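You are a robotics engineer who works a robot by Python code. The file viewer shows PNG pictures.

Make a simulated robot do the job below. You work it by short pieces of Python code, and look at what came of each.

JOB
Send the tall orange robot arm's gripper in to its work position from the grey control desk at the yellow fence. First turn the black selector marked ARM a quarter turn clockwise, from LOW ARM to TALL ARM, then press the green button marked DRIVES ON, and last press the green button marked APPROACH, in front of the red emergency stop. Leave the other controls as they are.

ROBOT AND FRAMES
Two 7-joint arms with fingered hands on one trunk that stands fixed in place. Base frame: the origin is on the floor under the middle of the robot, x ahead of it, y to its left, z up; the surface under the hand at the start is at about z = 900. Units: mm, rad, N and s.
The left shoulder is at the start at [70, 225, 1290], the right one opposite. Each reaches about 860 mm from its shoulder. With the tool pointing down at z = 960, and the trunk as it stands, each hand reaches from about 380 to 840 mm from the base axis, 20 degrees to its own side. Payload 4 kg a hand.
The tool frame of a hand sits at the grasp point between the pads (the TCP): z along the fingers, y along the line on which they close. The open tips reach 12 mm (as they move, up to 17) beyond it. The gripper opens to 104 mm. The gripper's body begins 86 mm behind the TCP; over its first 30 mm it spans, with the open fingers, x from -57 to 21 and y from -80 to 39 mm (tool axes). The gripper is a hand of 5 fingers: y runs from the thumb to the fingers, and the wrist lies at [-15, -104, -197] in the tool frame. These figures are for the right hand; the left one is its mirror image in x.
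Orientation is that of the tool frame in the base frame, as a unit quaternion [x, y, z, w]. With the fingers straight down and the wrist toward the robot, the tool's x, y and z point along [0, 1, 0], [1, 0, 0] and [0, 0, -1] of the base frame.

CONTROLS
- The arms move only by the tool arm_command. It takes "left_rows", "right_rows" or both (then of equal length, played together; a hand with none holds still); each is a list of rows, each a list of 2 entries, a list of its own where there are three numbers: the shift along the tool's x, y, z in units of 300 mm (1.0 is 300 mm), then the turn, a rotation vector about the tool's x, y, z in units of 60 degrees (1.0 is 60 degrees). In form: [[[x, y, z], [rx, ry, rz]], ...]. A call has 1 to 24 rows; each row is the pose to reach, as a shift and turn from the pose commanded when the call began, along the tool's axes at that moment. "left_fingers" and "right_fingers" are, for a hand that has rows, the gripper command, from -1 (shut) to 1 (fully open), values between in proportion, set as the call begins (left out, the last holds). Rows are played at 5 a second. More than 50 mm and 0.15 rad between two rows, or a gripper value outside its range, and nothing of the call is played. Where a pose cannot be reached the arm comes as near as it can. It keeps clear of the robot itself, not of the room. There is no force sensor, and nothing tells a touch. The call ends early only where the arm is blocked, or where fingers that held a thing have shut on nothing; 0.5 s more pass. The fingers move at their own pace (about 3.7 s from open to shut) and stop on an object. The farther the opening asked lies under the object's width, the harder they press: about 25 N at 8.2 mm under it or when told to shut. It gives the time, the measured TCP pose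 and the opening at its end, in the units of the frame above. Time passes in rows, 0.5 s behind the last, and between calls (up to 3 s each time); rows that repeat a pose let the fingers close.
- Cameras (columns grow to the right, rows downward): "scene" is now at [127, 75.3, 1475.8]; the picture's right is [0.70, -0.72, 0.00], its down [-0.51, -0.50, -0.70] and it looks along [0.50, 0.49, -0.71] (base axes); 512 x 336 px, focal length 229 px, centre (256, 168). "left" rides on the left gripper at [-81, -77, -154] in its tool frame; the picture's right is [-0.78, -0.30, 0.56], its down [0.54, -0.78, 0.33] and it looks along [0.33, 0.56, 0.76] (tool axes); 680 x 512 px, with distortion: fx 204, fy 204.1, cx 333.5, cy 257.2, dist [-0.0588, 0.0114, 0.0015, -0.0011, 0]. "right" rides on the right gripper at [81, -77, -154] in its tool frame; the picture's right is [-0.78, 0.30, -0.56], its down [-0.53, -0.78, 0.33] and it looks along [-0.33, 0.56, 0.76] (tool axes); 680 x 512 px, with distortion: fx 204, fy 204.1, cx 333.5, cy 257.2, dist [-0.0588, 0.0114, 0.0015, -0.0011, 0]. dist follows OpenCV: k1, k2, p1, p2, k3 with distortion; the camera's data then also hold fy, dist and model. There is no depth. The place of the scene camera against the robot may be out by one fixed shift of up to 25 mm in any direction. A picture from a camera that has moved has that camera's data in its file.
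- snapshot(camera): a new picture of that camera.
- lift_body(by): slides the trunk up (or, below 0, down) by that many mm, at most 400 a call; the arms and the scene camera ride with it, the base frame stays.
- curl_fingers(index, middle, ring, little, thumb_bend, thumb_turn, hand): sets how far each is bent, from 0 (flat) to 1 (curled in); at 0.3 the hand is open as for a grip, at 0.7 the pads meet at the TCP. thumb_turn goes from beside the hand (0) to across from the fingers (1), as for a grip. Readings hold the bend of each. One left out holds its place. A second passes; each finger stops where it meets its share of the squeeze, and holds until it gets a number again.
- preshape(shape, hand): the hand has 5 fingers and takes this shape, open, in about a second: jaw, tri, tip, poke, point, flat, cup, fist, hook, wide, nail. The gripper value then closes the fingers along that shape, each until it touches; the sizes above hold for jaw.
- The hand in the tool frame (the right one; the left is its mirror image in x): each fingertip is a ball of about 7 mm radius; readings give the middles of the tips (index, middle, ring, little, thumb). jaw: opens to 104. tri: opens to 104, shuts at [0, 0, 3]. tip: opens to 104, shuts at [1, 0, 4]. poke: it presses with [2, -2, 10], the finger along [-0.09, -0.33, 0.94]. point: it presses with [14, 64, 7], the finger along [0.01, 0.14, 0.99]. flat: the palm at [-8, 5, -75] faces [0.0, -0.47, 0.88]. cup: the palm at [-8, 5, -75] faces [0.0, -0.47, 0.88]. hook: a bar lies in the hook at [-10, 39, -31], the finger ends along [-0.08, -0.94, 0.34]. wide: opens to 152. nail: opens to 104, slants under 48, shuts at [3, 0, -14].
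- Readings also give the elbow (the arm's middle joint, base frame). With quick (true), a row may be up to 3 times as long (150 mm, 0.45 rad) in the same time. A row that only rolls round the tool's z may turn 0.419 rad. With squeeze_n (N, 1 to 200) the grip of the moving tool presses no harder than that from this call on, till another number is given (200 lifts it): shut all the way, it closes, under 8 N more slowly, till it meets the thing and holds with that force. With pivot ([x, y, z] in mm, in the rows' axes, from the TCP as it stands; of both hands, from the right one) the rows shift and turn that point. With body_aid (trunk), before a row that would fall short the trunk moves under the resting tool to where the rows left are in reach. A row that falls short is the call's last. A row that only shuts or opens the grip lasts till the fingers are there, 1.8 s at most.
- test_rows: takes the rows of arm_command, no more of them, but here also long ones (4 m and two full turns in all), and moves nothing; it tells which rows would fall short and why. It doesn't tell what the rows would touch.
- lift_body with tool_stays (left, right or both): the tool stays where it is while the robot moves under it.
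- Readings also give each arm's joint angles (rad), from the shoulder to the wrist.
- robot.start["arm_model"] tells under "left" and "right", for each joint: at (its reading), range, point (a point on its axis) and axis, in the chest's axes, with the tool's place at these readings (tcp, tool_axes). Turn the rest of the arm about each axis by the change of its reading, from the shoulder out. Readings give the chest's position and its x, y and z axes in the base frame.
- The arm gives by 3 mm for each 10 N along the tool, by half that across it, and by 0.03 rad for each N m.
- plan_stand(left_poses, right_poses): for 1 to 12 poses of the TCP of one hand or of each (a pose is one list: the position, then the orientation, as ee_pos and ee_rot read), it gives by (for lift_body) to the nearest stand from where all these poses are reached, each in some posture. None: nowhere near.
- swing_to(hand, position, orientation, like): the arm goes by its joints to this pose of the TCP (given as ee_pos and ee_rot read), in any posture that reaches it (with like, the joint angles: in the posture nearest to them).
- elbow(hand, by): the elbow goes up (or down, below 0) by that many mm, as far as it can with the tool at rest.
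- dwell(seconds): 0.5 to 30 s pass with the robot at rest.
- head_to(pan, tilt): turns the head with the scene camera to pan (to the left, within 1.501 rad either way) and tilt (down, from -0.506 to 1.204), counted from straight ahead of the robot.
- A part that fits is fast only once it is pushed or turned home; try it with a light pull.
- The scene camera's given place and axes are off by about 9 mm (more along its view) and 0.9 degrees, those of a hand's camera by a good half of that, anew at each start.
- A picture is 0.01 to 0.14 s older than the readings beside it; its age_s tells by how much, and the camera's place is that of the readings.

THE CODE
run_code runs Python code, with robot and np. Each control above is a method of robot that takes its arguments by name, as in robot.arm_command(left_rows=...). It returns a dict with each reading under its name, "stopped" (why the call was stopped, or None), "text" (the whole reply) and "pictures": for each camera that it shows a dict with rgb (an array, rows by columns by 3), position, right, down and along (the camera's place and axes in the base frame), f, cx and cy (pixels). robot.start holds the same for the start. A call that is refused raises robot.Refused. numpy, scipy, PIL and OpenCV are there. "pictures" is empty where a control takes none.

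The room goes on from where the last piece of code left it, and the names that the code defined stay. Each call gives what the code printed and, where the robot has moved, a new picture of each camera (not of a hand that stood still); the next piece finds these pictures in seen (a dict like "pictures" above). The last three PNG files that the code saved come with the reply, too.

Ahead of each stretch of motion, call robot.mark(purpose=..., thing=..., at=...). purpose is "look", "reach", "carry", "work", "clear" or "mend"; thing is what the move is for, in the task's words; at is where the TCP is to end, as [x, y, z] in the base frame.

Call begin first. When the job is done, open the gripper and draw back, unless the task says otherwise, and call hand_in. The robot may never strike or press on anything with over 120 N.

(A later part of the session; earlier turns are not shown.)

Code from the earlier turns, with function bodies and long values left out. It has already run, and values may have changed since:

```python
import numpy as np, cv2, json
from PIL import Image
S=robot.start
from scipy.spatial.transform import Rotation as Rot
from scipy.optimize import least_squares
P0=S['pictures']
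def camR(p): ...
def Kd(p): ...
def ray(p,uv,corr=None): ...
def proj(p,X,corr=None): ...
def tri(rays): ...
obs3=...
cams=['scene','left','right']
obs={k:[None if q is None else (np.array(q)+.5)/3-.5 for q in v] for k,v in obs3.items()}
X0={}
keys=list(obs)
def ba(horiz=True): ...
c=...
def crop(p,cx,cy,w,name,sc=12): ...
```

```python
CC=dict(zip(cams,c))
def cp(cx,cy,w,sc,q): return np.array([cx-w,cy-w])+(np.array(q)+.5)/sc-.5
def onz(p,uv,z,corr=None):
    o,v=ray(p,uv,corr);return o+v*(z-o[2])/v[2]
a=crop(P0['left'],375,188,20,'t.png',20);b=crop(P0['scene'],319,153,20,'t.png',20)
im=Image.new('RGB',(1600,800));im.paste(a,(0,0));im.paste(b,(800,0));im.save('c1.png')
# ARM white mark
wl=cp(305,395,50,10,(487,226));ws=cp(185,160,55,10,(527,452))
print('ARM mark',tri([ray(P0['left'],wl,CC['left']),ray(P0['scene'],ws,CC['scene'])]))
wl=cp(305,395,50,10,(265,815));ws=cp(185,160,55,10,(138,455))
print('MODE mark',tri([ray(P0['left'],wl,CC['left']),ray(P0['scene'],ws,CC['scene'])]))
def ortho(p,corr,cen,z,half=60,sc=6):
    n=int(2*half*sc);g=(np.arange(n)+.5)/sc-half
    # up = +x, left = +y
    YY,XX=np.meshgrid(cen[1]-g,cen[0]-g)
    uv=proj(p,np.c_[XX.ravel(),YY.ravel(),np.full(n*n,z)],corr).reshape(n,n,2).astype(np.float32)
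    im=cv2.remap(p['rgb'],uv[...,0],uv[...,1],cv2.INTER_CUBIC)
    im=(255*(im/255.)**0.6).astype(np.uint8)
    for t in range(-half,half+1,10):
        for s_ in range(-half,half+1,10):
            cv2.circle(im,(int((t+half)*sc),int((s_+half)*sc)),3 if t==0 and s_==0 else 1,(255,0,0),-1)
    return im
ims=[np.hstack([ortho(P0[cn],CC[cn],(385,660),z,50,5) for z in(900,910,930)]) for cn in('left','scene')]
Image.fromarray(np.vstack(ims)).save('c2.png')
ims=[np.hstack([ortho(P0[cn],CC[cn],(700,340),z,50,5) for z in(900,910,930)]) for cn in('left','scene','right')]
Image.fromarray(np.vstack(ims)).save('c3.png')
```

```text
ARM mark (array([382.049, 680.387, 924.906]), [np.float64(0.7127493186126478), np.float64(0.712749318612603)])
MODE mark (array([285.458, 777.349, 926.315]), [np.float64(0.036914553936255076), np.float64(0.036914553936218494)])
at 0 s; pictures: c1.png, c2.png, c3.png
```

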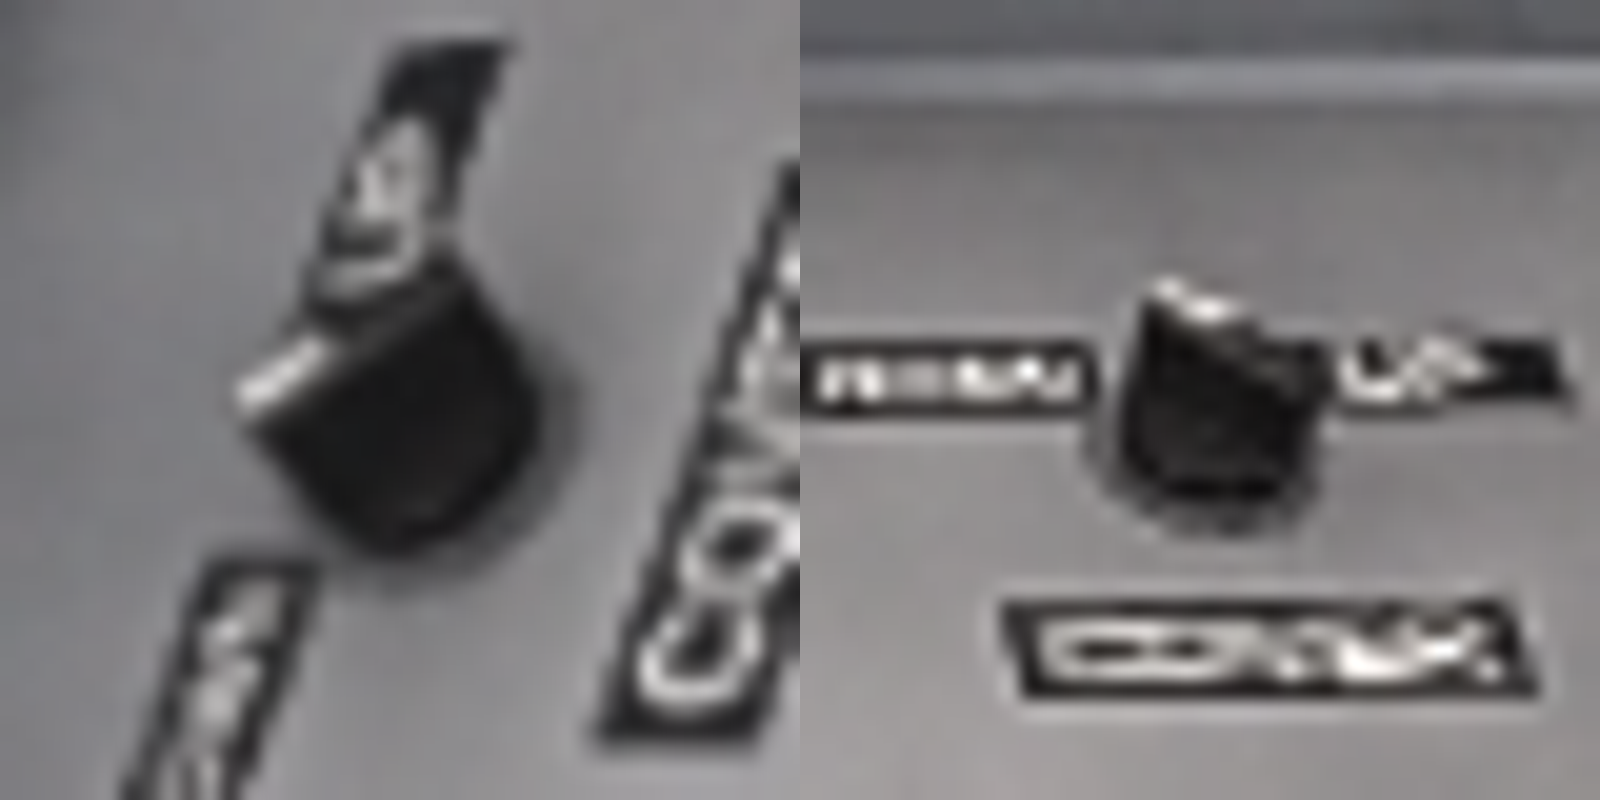

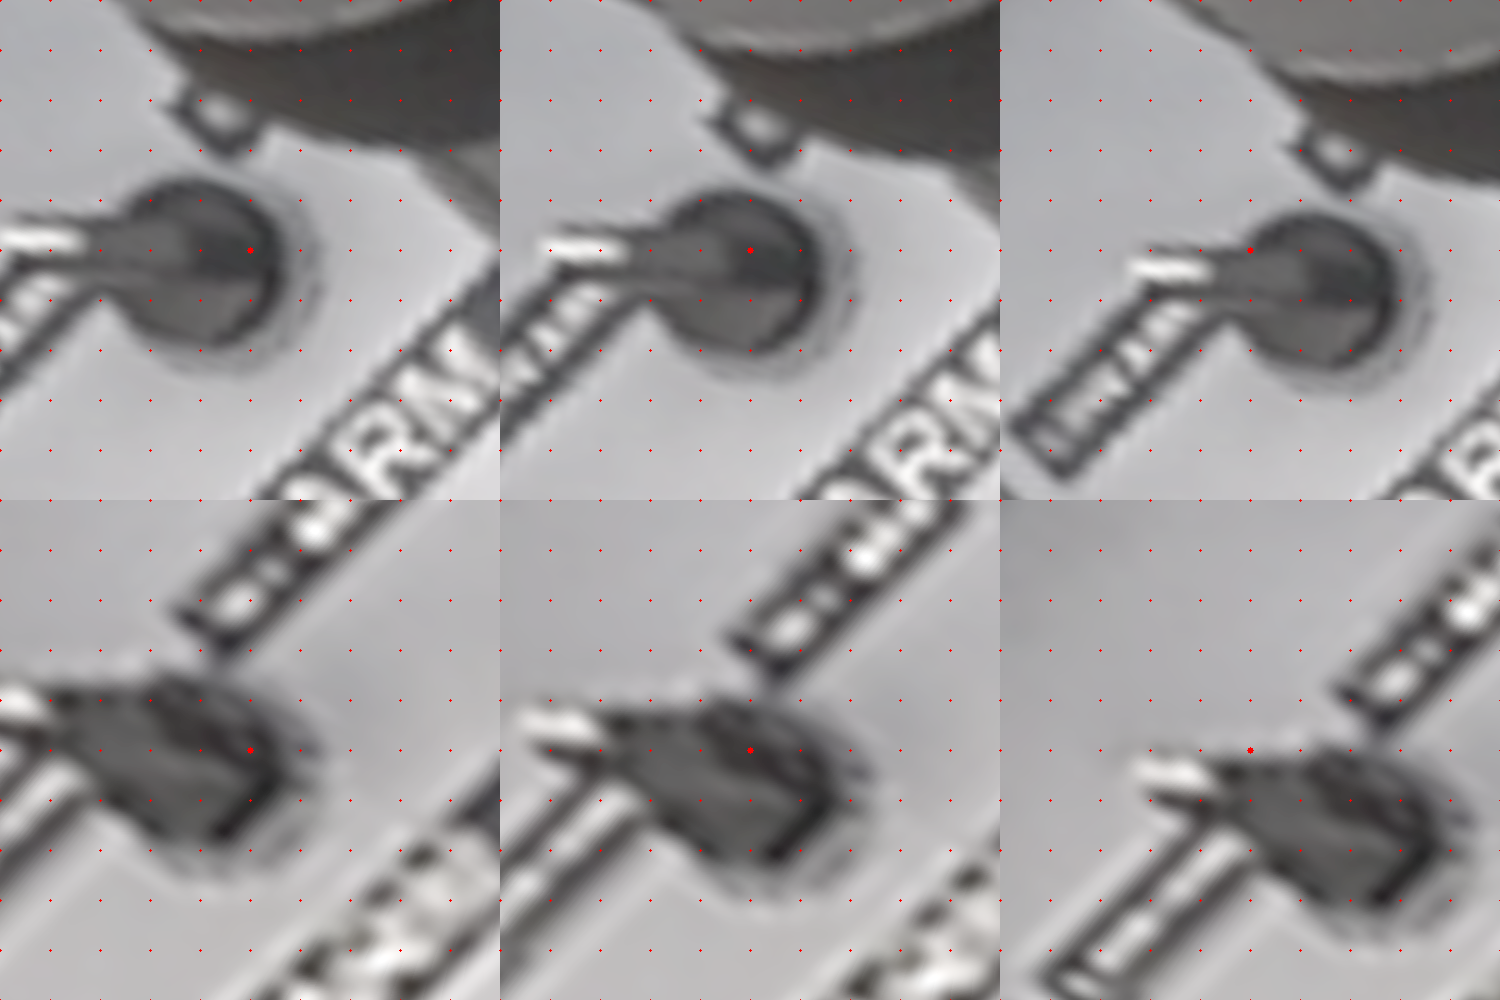

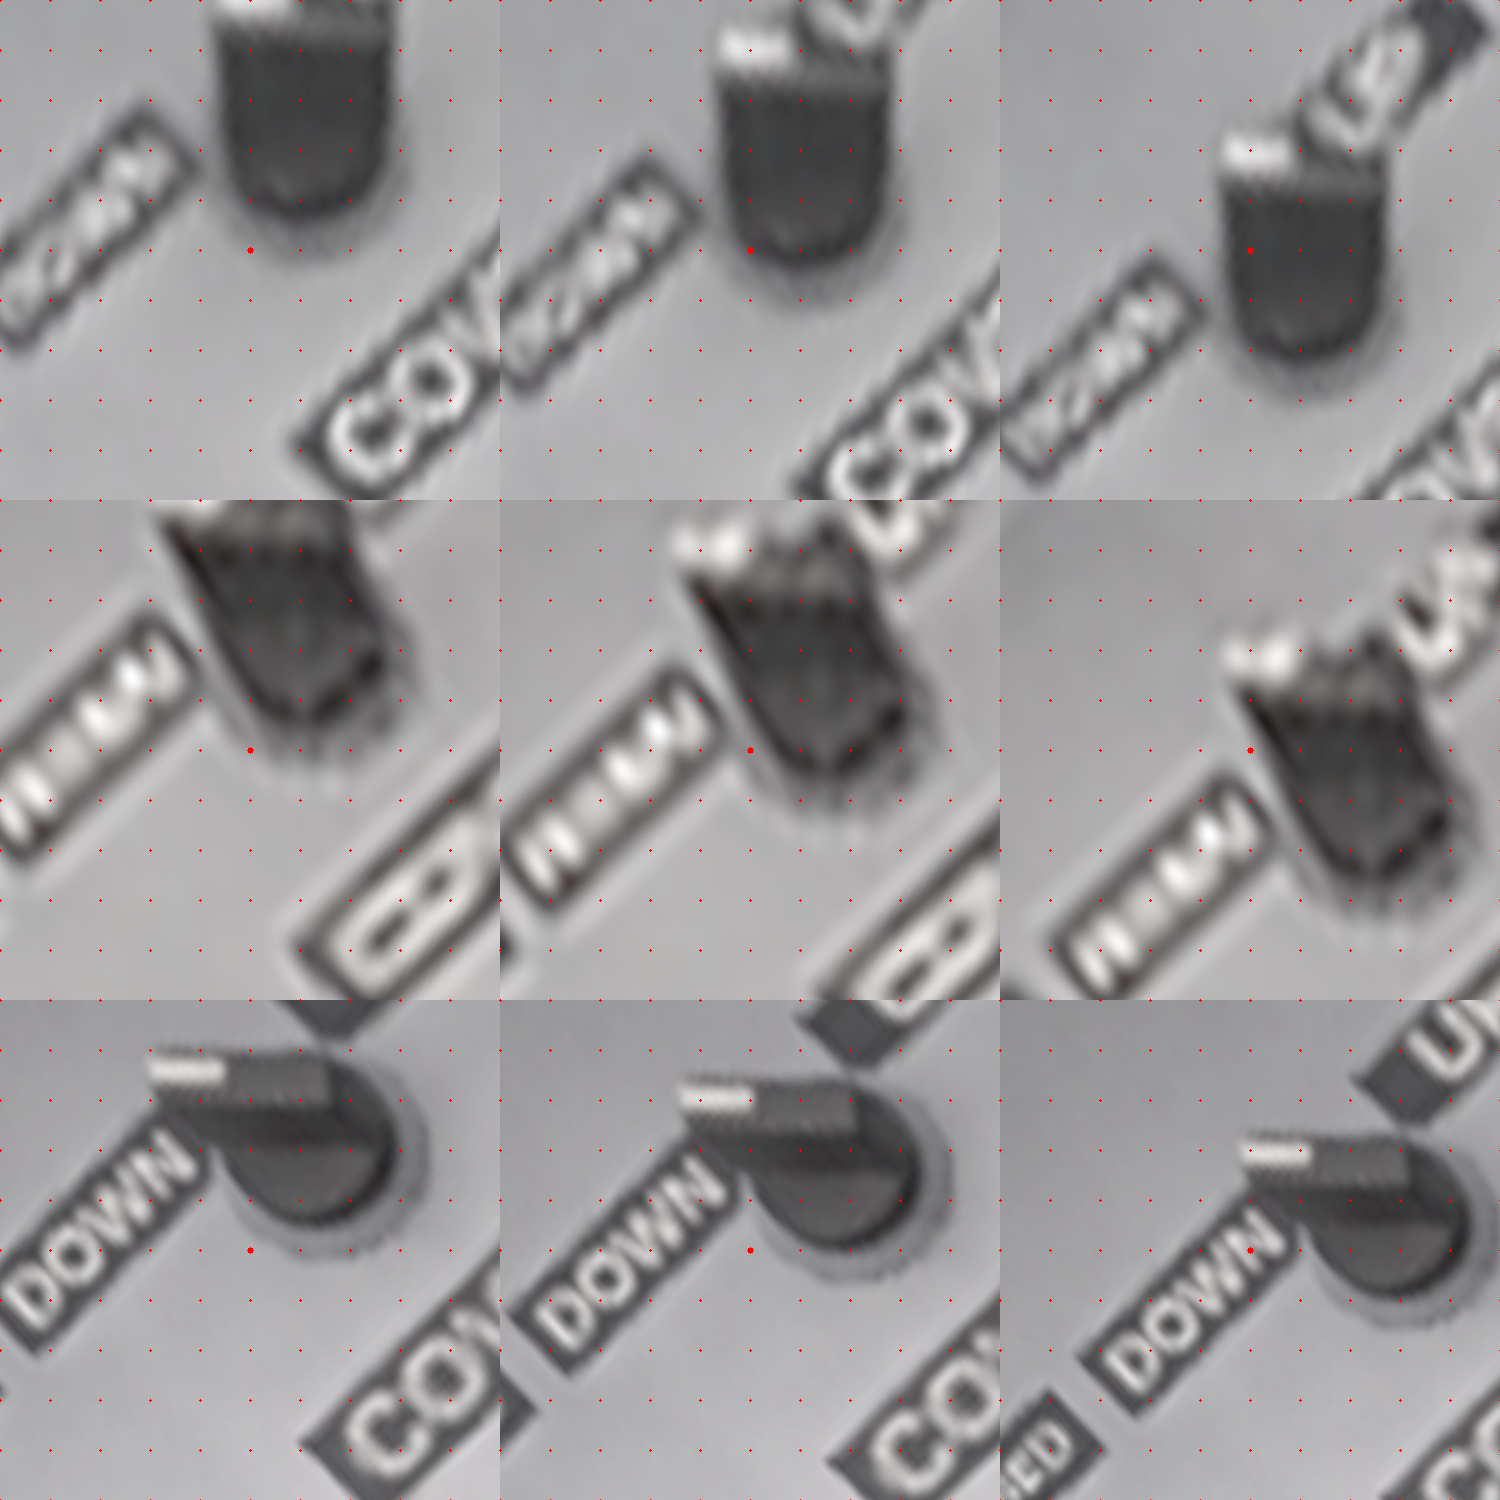

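```python
def Rh(head,tilt=0):
    # tool down, tool y at heading (deg); tilt leans tool z toward tool y
    h=np.radians(head);y=np.array([np.cos(h),np.sin(h),0]);z=np.array([0,0,-1.]);x=np.cross(y,z)
    return Rot.from_matrix(np.c_[x,y,z])*Rot.from_rotvec([-np.radians(tilt),0,0])
cmd={h:(np.array(S[h+'_ee_pos']),Rot.from_quat(S[h+'_ee_rot'])) for h in('left','right')}
def rows_of(hand,poses):
    p0,R0=cmd[hand]
    return [[list(map(float,R0.inv().apply(np.array(p)-p0)/300)),list(map(float,(R0.inv()*R).as_rotvec()/np.radians(60)))] for p,R in poses]
def seg(a,b,n=None,step=40,ang=0.13):
    (p0,R0),(p1,R1)=a,b;p0=np.array(p0,float);p1=np.array(p1,float)
    rv=(R0.inv()*R1).as_rotvec()
    if n is None:n=int(max(1,np.ceil(np.linalg.norm(p1-p0)/step),np.ceil(np.linalg.norm(rv)/ang)))
    return [(p0+(p1-p0)*t,R0*Rot.from_rotvec(rv*t)) for t in np.arange(1,n+1)/n]
K=np.array([381.3,668,922.])
ps=[(K+[0,0,60],Rh(90)),(K,Rh(90)),(K,Rh(45)),(K,Rh(-5)),(K+[0,0,50],Rh(-5)),([264,481,970],Rh(30,15)),([264,481,915],Rh(30,15))]
print(robot.test_rows(left_rows=rows_of('left',ps))['text'])
for tilt in(19,25,30,35):
    ps=[([803,90,970],Rh(23,tilt)),([803,90,910],Rh(23,tilt))]
    print(tilt,robot.test_rows(right_rows=rows_of('right',ps))['text'])
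for q in [(380,417),(1240,404),(430,220),(1355,215),(440,180)]:
    o,v=ray(P0['scene'],(np.array(q)+.5)/3-.5,CC['scene']);w=np.array([.709,.705,0])
    print(q,onz(P0['scene'],(np.array(q)+.5)/3-.5,899,CC['scene'])@w,o+v*(852-o@w)/(v@w))
```

```text
every row is in reach
left fingertips at the last pose, as now bent (base frame): [[317.0, 504.0, 926.0], [309.0, 519.0, 926.0], [301.0, 534.0, 930.0], [286.0, 543.0, 947.0], [216.0, 452.0, 897.0]]
19 right hand would fall short: row 1, 2 (row 1: the arm is stretched; short by 22.0 mm and 0.035 rad; the last pose is in reach with the trunk moved by -150.0 mm; with body_aid the robot looks for a place from which the rows are in reach)
right fingertips at the last pose, as now bent (base frame): [[853.0, 115.0, 926.0], [861.0, 100.0, 925.0], [866.0, 84.0, 929.0], [865.0, 67.0, 946.0], [753.0, 67.0, 889.0]]
25 right hand would fall short: row 1, 2 (row 1: the arm is stretched; short by 10.0 mm and 0.017 rad; the last pose is in reach with the trunk moved by -100.0 mm; with body_aid the robot looks for a place from which the rows are in reach)
right fingertips at the last pose, as now bent (base frame): [[851.0, 115.0, 931.0], [859.0, 100.0, 931.0], [864.0, 83.0, 935.0], [861.0, 66.0, 951.0], [756.0, 68.0, 883.0]]
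30 right hand would fall short: row 2 (row 2: the arm is stretched; short by 61.0 mm and 0.0 rad; the last pose is in reach with the trunk moved by -100.0 mm; with body_aid the robot looks for a place from which the rows are in reach)
right fingertips at the last pose, as now bent (base frame): [[849.0, 114.0, 936.0], [857.0, 99.0, 936.0], [862.0, 82.0, 939.0], [858.0, 64.0, 955.0], [758.0, 69.0, 878.0]]
35 right hand would fall short: row 1, 2 (row 1: joint 5 at its end (1 is at the shoulder); short by 35.0 mm and 0.105 rad; the last pose is in reach with the trunk moved by -50.0 mm; with body_aid the robot looks for a place from which the rows are in reach)
right fingertips at the last pose, as now bent (base frame): [[847.0, 113.0, 940.0], [855.0, 98.0, 940.0], [860.0, 81.0, 943.0], [854.0, 62.0, 958.0], [761.0, 70.0, 874.0]]
(380, 417) 850.0443711565474 [280.794 926.123 897.451]
(1240, 404) 855.515826155662 [1078.852  123.538  901.763]
(430, 220) 1446.2746051198392 [ 390.648  815.646 1155.135]
(1355, 215) 1435.2435062126144 [1077.328  125.071 1152.519]
(440, 180) 1641.4663580043375 [ 407.571  798.627 1195.081]
at 0 s; pictures: scene
```

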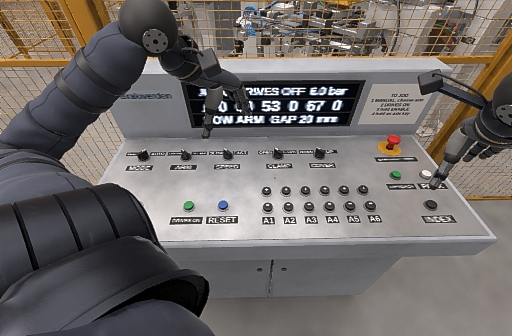

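```python
def pl(p,R): return list(map(float,p))+list(map(float,R.as_quat()))
L=[pl(K+[0,0,60],Rh(90)),pl(K,Rh(90)),pl(K,Rh(45)),pl(K,Rh(-5)),pl([264,481,915],Rh(30,19))]
for hd in(15,25,35):
  for tilt in(19,25):
    r=robot.plan_stand(left_poses=L,right_poses=[pl([806,91,970],Rh(hd,tilt)),pl([808,92,905],Rh(hd,tilt))]);print(hd,tilt,r['text'])
```

```text
15 19 by: None
15 25 by: None
25 19 by: None
25 25 by: None
35 19 by: None
35 25 by: None
at 0 s; pictures: scene
```

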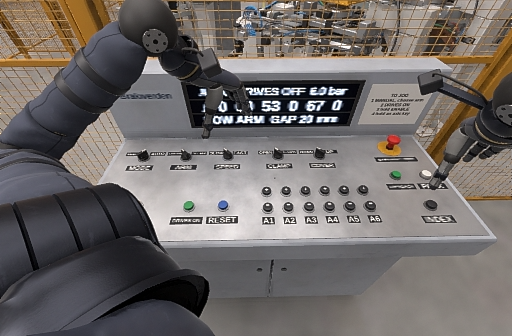

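```python
print('L',robot.plan_stand(left_poses=L)['text'])
for hd in(23,):
  for tilt in(19,25,30,35,40,45):
    r=robot.plan_stand(right_poses=[pl([806,91,960],Rh(hd,tilt)),pl([808,92,908],Rh(hd,tilt))]);print(hd,tilt,r['text'])
for tilt in(19,25,30,35):
    r=robot.plan_stand(left_poses=[pl([806,91,960],Rh(-10,tilt)),pl([808,92,908],Rh(-10,tilt))]);print('left',tilt,r['text'])
AM=S['arm_model']
def fk(hand,q):
    m=AM[hand];R=np.eye(3);t=np.zeros(3);pts=[]
    for i in range(7):
        a=np.array(m['axis'][i]);p=np.array(m['point'][i]);pts.append(R@p+t)
        Ri=Rot.from_rotvec(a/np.linalg.norm(a)*(q[i]-m['at'][i])).as_matrix()
        t=t+R@(p-Ri@p);R=R@Ri
    return R@np.array(m['tcp'])+t,R@np.array(m['tool_axes']).T,np.array(pts)
for h in('left','right'):
    p,R,pts=fk(h,AM[h]['at']);print(h,np.linalg.norm(pts[3]-pts[1]),np.linalg.norm(pts[5]-pts[3]),R.T@(pts[5]-p))
    wt=R.T@(pts[5]-p)
    mx=0
    for e in np.linspace(.035,1,50):
        q=list(AM[h]['at']);q[3]=e;pp=fk(h,q)[2];mx=max(mx,np.linalg.norm(pp[5]-pp[1]))
    print('max',mx)
    for tilt in(19,25,30,35,40):
        W=np.array([808,92,908])+Rh(23 if h=='right' else -10,tilt).apply(wt)
        print(tilt,[round(float(np.linalg.norm(W-(pts[1]+[0,0,1289+dz])))) for dz in(0,-50,-100,-150,-200)])
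```

```text
L by: 0.0
23 19 by: None
23 25 by: None
23 30 by: None
23 35 by: -300.0
23 40 by: -200.0
23 45 by: -300.0
left 19 by: -200.0
left 25 by: -200.0
left 30 by: -200.0
left 35 by: -200.0
left 330.54181278621917 310.7243312005031 [  14.996 -104.403 -197.284]
max 641.2603258346444
19 [630, 614, 601, 592, 588]
25 [623, 605, 591, 580, 574]
30 [619, 600, 584, 572, 565]
35 [618, 597, 580, 566, 557]
40 [619, 597, 578, 563, 552]
right 330.6485898956776 310.6498189280013 [ -14.927 -104.453 -197.185]
max 641.2922910322105
19 [680, 665, 653, 645, 641]
25 [672, 656, 642, 633, 627]
30 [668, 650, 636, 625, 618]
35 [666, 647, 631, 619, 610]
40 [667, 646, 629, 615, 605]
at 0 s; pictures: scene
```

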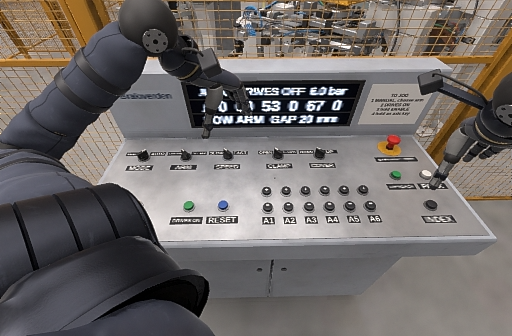

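```python
for hd,tilt in((-10,25),(-20,25),(-20,30),(-25,30)):
    ps=[(K+[0,0,60],Rh(90)),(K,Rh(90)),(K,Rh(45)),(K,Rh(-5)),(K+[0,0,50],Rh(-5)),([264,481,970],Rh(15,15)),([264,481,915],Rh(15,15)),([264,481,970],Rh(15,15)),([803,92,965],Rh(hd,tilt)),([805,92,910],Rh(hd,tilt))]
    print(hd,tilt,robot.test_rows(left_rows=rows_of('left',ps))['text'])
```

```text
-10 25 every row is in reach
left fingertips at the last pose, as now bent (base frame): [[857.0, 76.0, 932.0], [862.0, 92.0, 932.0], [864.0, 109.0, 936.0], [856.0, 126.0, 952.0], [754.0, 100.0, 883.0]]
-20 25 every row is in reach
left fingertips at the last pose, as now bent (base frame): [[854.0, 67.0, 932.0], [861.0, 83.0, 932.0], [866.0, 99.0, 936.0], [861.0, 117.0, 952.0], [756.0, 109.0, 883.0]]
-20 30 every row is in reach
left fingertips at the last pose, as now bent (base frame): [[852.0, 68.0, 937.0], [859.0, 83.0, 936.0], [864.0, 100.0, 940.0], [858.0, 118.0, 955.0], [758.0, 108.0, 879.0]]
-25 30 every row is in reach
left fingertips at the last pose, as now bent (base frame): [[850.0, 64.0, 937.0], [858.0, 79.0, 936.0], [864.0, 95.0, 940.0], [860.0, 113.0, 955.0], [760.0, 112.0, 879.0]]
at 0 s; pictures: scene
```

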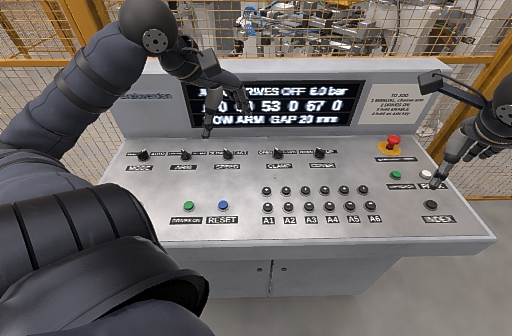

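```python
last={}
def show(r,h='left'):
    print('stopped',r['stopped'],'t',r['time_s'])
    for k in('ee_pos','ee_rot','gripper_width','bend','fingertips','joint angles','elbow'):print(k,r[h+'_'+k])
    R=Rot.from_quat(r[h+'_ee_rot']);y=R.apply([0,1,0]);print('heading',np.degrees(np.arctan2(y[1],y[0])),'z',R.apply([0,0,1]),'chest',r['chest position'])
    print('tips base',(R.apply(r[h+'_fingertips'])+r[h+'_ee_pos']).round(1).tolist())
def go(poses,hand='left',fingers=None,**kw):
    a={hand+'_rows':rows_of(hand,poses)}
    if fingers is not None:a[hand+'_fingers']=fingers
    r=robot.arm_command(**a,**kw);cmd[hand]=(np.array(poses[-1][0],float),poses[-1][1]);last['r']=r;show(r,hand)
    if r['stopped']:print(r['text'])
    return r
H=K+[0,0,55]
robot.mark(purpose='reach',thing='black selector marked ARM',at=K.tolist())
r=robot.preshape(shape='tip',hand='left');show(r)
p0=cmd['left'][0];n=15;ps=[]
for t in np.arange(1,n+1)/n:
    s_=0.5*t+0.5*(3*t*t-2*t**3)
    p=p0+(H-p0)*np.array([1-(1-s_)**1.3,1-(1-s_)**1.3,s_])
    ps.append((p,Rh(90*s_)))
r1=go(ps,fingers=0.08)
```

```text
stopped None t 0.9
ee_pos [376.3, 411.9, 1176.9]
ee_rot [0.707, 0.707, 0.0, -0.001]
gripper_width 103.4
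bend [0.31, 0.9, 0.92, 0.92, 0.3, 0.97]
fingertips [[0.0, 58.1, 2.7], [9.2, -3.6, -43.0], [25.0, -7.4, -49.3], [35.8, -9.8, -54.7], [0.0, -59.0, 1.4]]
joint angles [-0.429, 1.236, 0.972, 2.304, 1.368, -1.583, 0.445]
elbow [40.8, 540.2, 1202.3]
heading 5.731308806565906e-05 z [-0.001  0.001 -1.   ] chest [0.4, 0.9, 1288.9]
tips base [[434.4, 411.9, 1174.1], [372.8, 421.0, 1219.9], [369.0, 436.8, 1226.2], [366.6, 447.6, 1231.7], [317.3, 411.9, 1175.6]]
stopped None t 4.4
ee_pos [382.0, 668.0, 976.0]
ee_rot [-0.001, 1.0, -0.001, 0.0]
gripper_width 55.1
bend [0.48, 0.93, 0.95, 0.96, 0.5, 1.0]
fingertips [[-0.1, 35.1, 4.2], [9.4, -3.9, -47.1], [25.2, -6.9, -55.2], [35.7, -7.4, -61.9], [0.0, -35.7, 3.8]]
joint angles [-0.262, 1.183, 0.293, 1.648, 0.553, -1.58, 1.52]
elbow [55.5, 530.3, 1167.5]
heading 90.11459163542045 z [ 0.    -0.002 -1.   ] chest [1.4, 0.8, 1288.6]
tips base [[382.0, 703.1, 971.7], [372.6, 664.2, 1023.1], [356.8, 661.2, 1031.2], [346.3, 660.7, 1037.9], [382.1, 632.3, 972.3]]
at 4 s; pictures: scene, left
```

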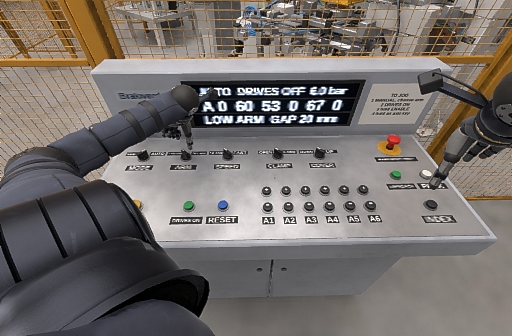

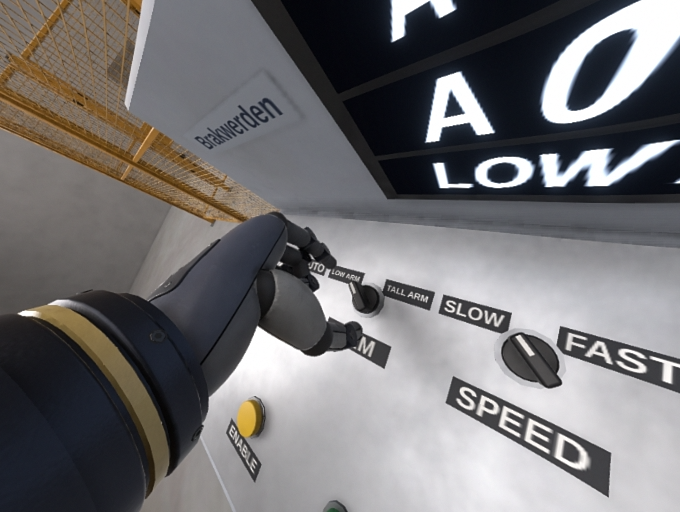

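```python
P1=dict(seen)
Image.fromarray(P1['left']['rgb']).resize((2040,1536),Image.LANCZOS).save('c1.png')
im=crop(P1['left'],350,300,60,'c2.png',10)
a=np.array(im);a=(255*(a/255.)**0.6).astype(np.uint8)
R=Rot.from_quat(r1['left_ee_rot']);T=R.apply(r1['left_fingertips'])+r1['left_ee_pos']
for corr,col in((None,(0,255,0)),(CC['left'],(255,0,0))):
    for X in T[[0,4]]:
        u=(proj(P1['left'],X,corr)[0]-[290,240]+.5)*10
        cv2.circle(a,tuple(map(int,u)),int(70*204/np.linalg.norm(X-P1['left']['position'])),col,1)
Image.fromarray(a).save('c2.png')
ims=[np.hstack([ortho(p,CC['left'],(381,668),z,50,5) for z in(899,909,928)]) for p in(P0['left'],P1['left'])]
Image.fromarray(np.vstack(ims)).save('c3.png')
```

```text
at 4 s; pictures: c2.png, c3.png
```

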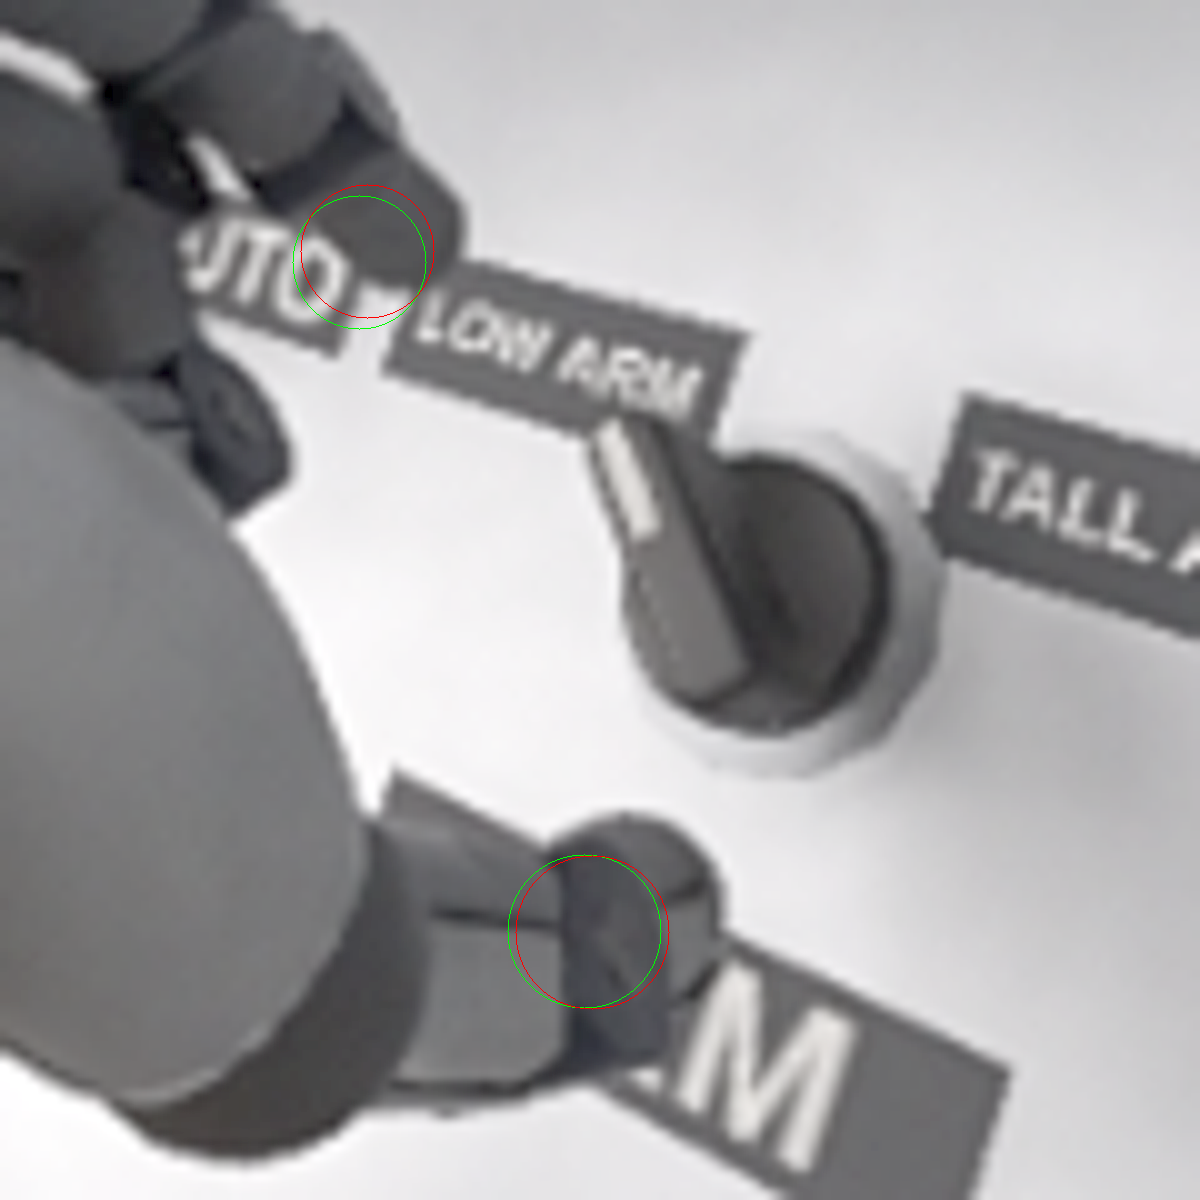

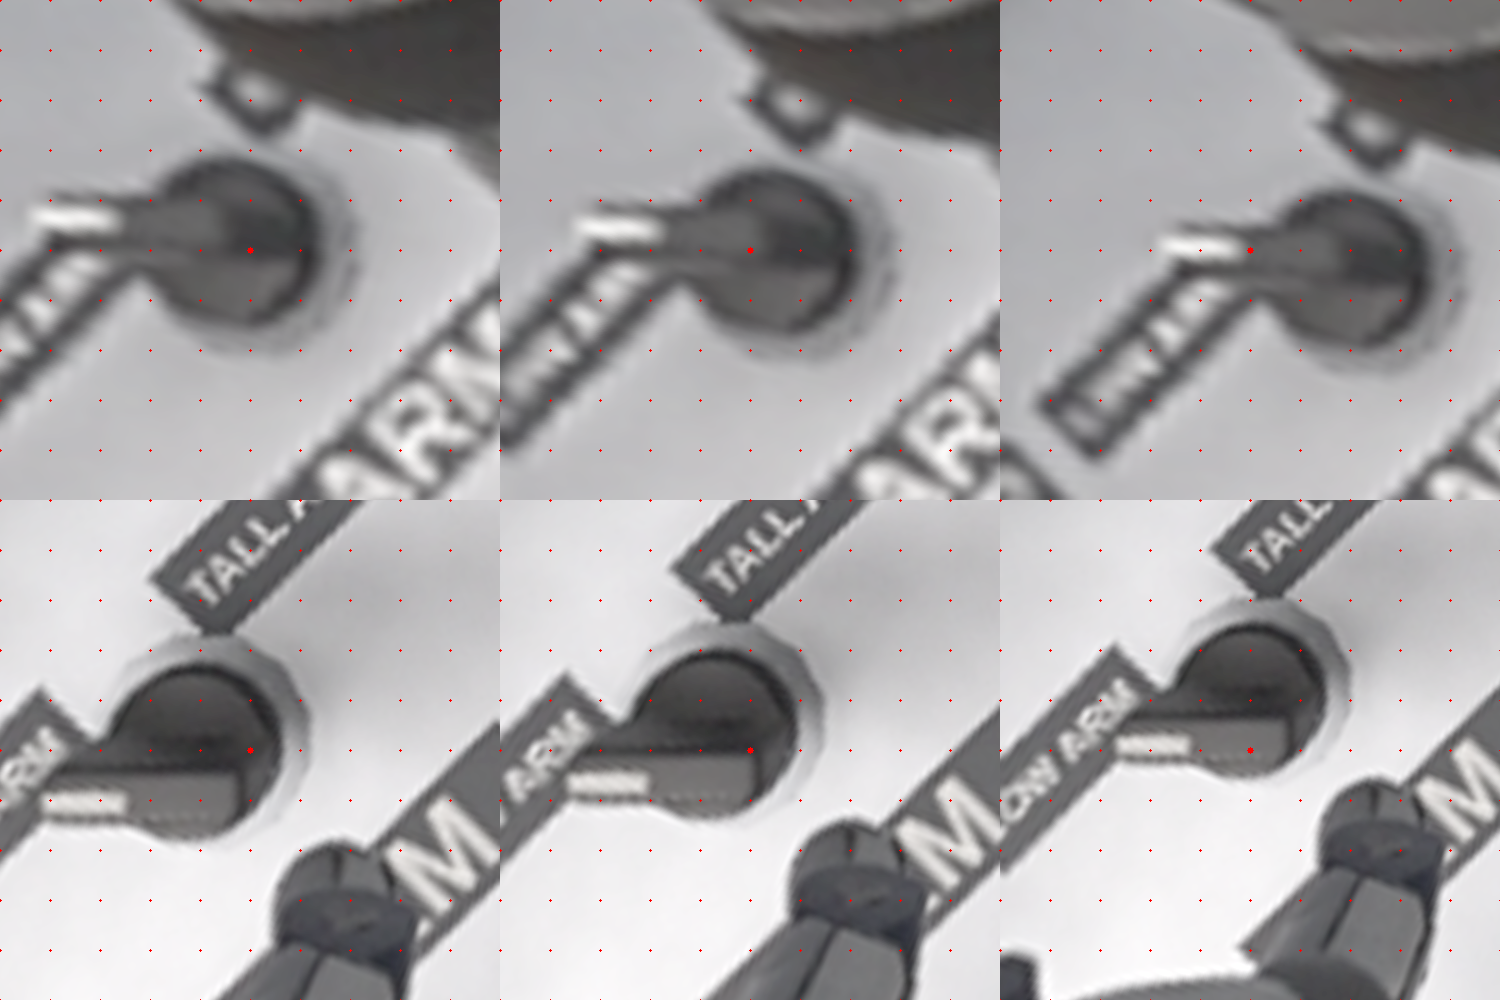

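```python
U=np.array([.705,-.709,0]);U/=np.linalg.norm(U);W=np.array([-U[1],U[0],0])
def D(u,w,z):return u*U+w*W+np.array([0,0,z])
def orthod(p,corr,u0,u1,w0,w1,z,sc):
    us=u0+(np.arange(int(round((u1-u0)*sc)))+.5)/sc;ws=w1-(np.arange(int(round((w1-w0)*sc)))+.5)/sc
    UU,WW=np.meshgrid(us,ws);X=UU.reshape(-1,1)*U+WW.reshape(-1,1)*W+[0,0,z]
    uv=proj(p,X,corr);uv[(X-p['position'])@p['along']<20]=-100
    uv=np.clip(uv,-100,2000).reshape(*UU.shape,2).astype(np.float32)
    return cv2.remap(p['rgb'],uv[...,0],uv[...,1],cv2.INTER_CUBIC)
ims=[orthod(p,CC[cn],-480,720,380,880,899,1) for p,cn in((P0['left'],'left'),(P1['left'],'left'),(P1['scene'],'scene'),(P0['right'],'right'))]
Image.fromarray(np.vstack(ims)).save('c1.png')
a=crop(P0['left'],325,240,20,'t.png',16);b=crop(P0['left'],362,360,20,'t.png',16);c_=crop(P0['right'],350,248,20,'t.png',16);d=crop(P0['right'],315,362,20,'t.png',16)
a=np.vstack([np.hstack([a,b]),np.hstack([c_,d])]);a=(255*(a/255.)**0.6).astype(np.uint8)
for i,(h,cs) in enumerate((('left',[(325,240),(362,360)]),('right',[(350,248),(315,362)]))):
    T=Rot.from_quat(S[h+'_ee_rot']).apply(S[h+'_fingertips'])+S[h+'_ee_pos']
    for j,X in enumerate(T[[0,4]]):
        u=(proj(P0[h],X)[0]-np.array(cs[j])+20+.5)*16+[640*j,640*i]
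        cv2.circle(a,tuple(map(int,u)),int(16*7*204/np.linalg.norm(X-P0[h]['position'])),(0,255,0),1)
Image.fromarray(a).save('c2.png')
```

```text
at 4 s; pictures: c1.png, t.png, c2.png
```

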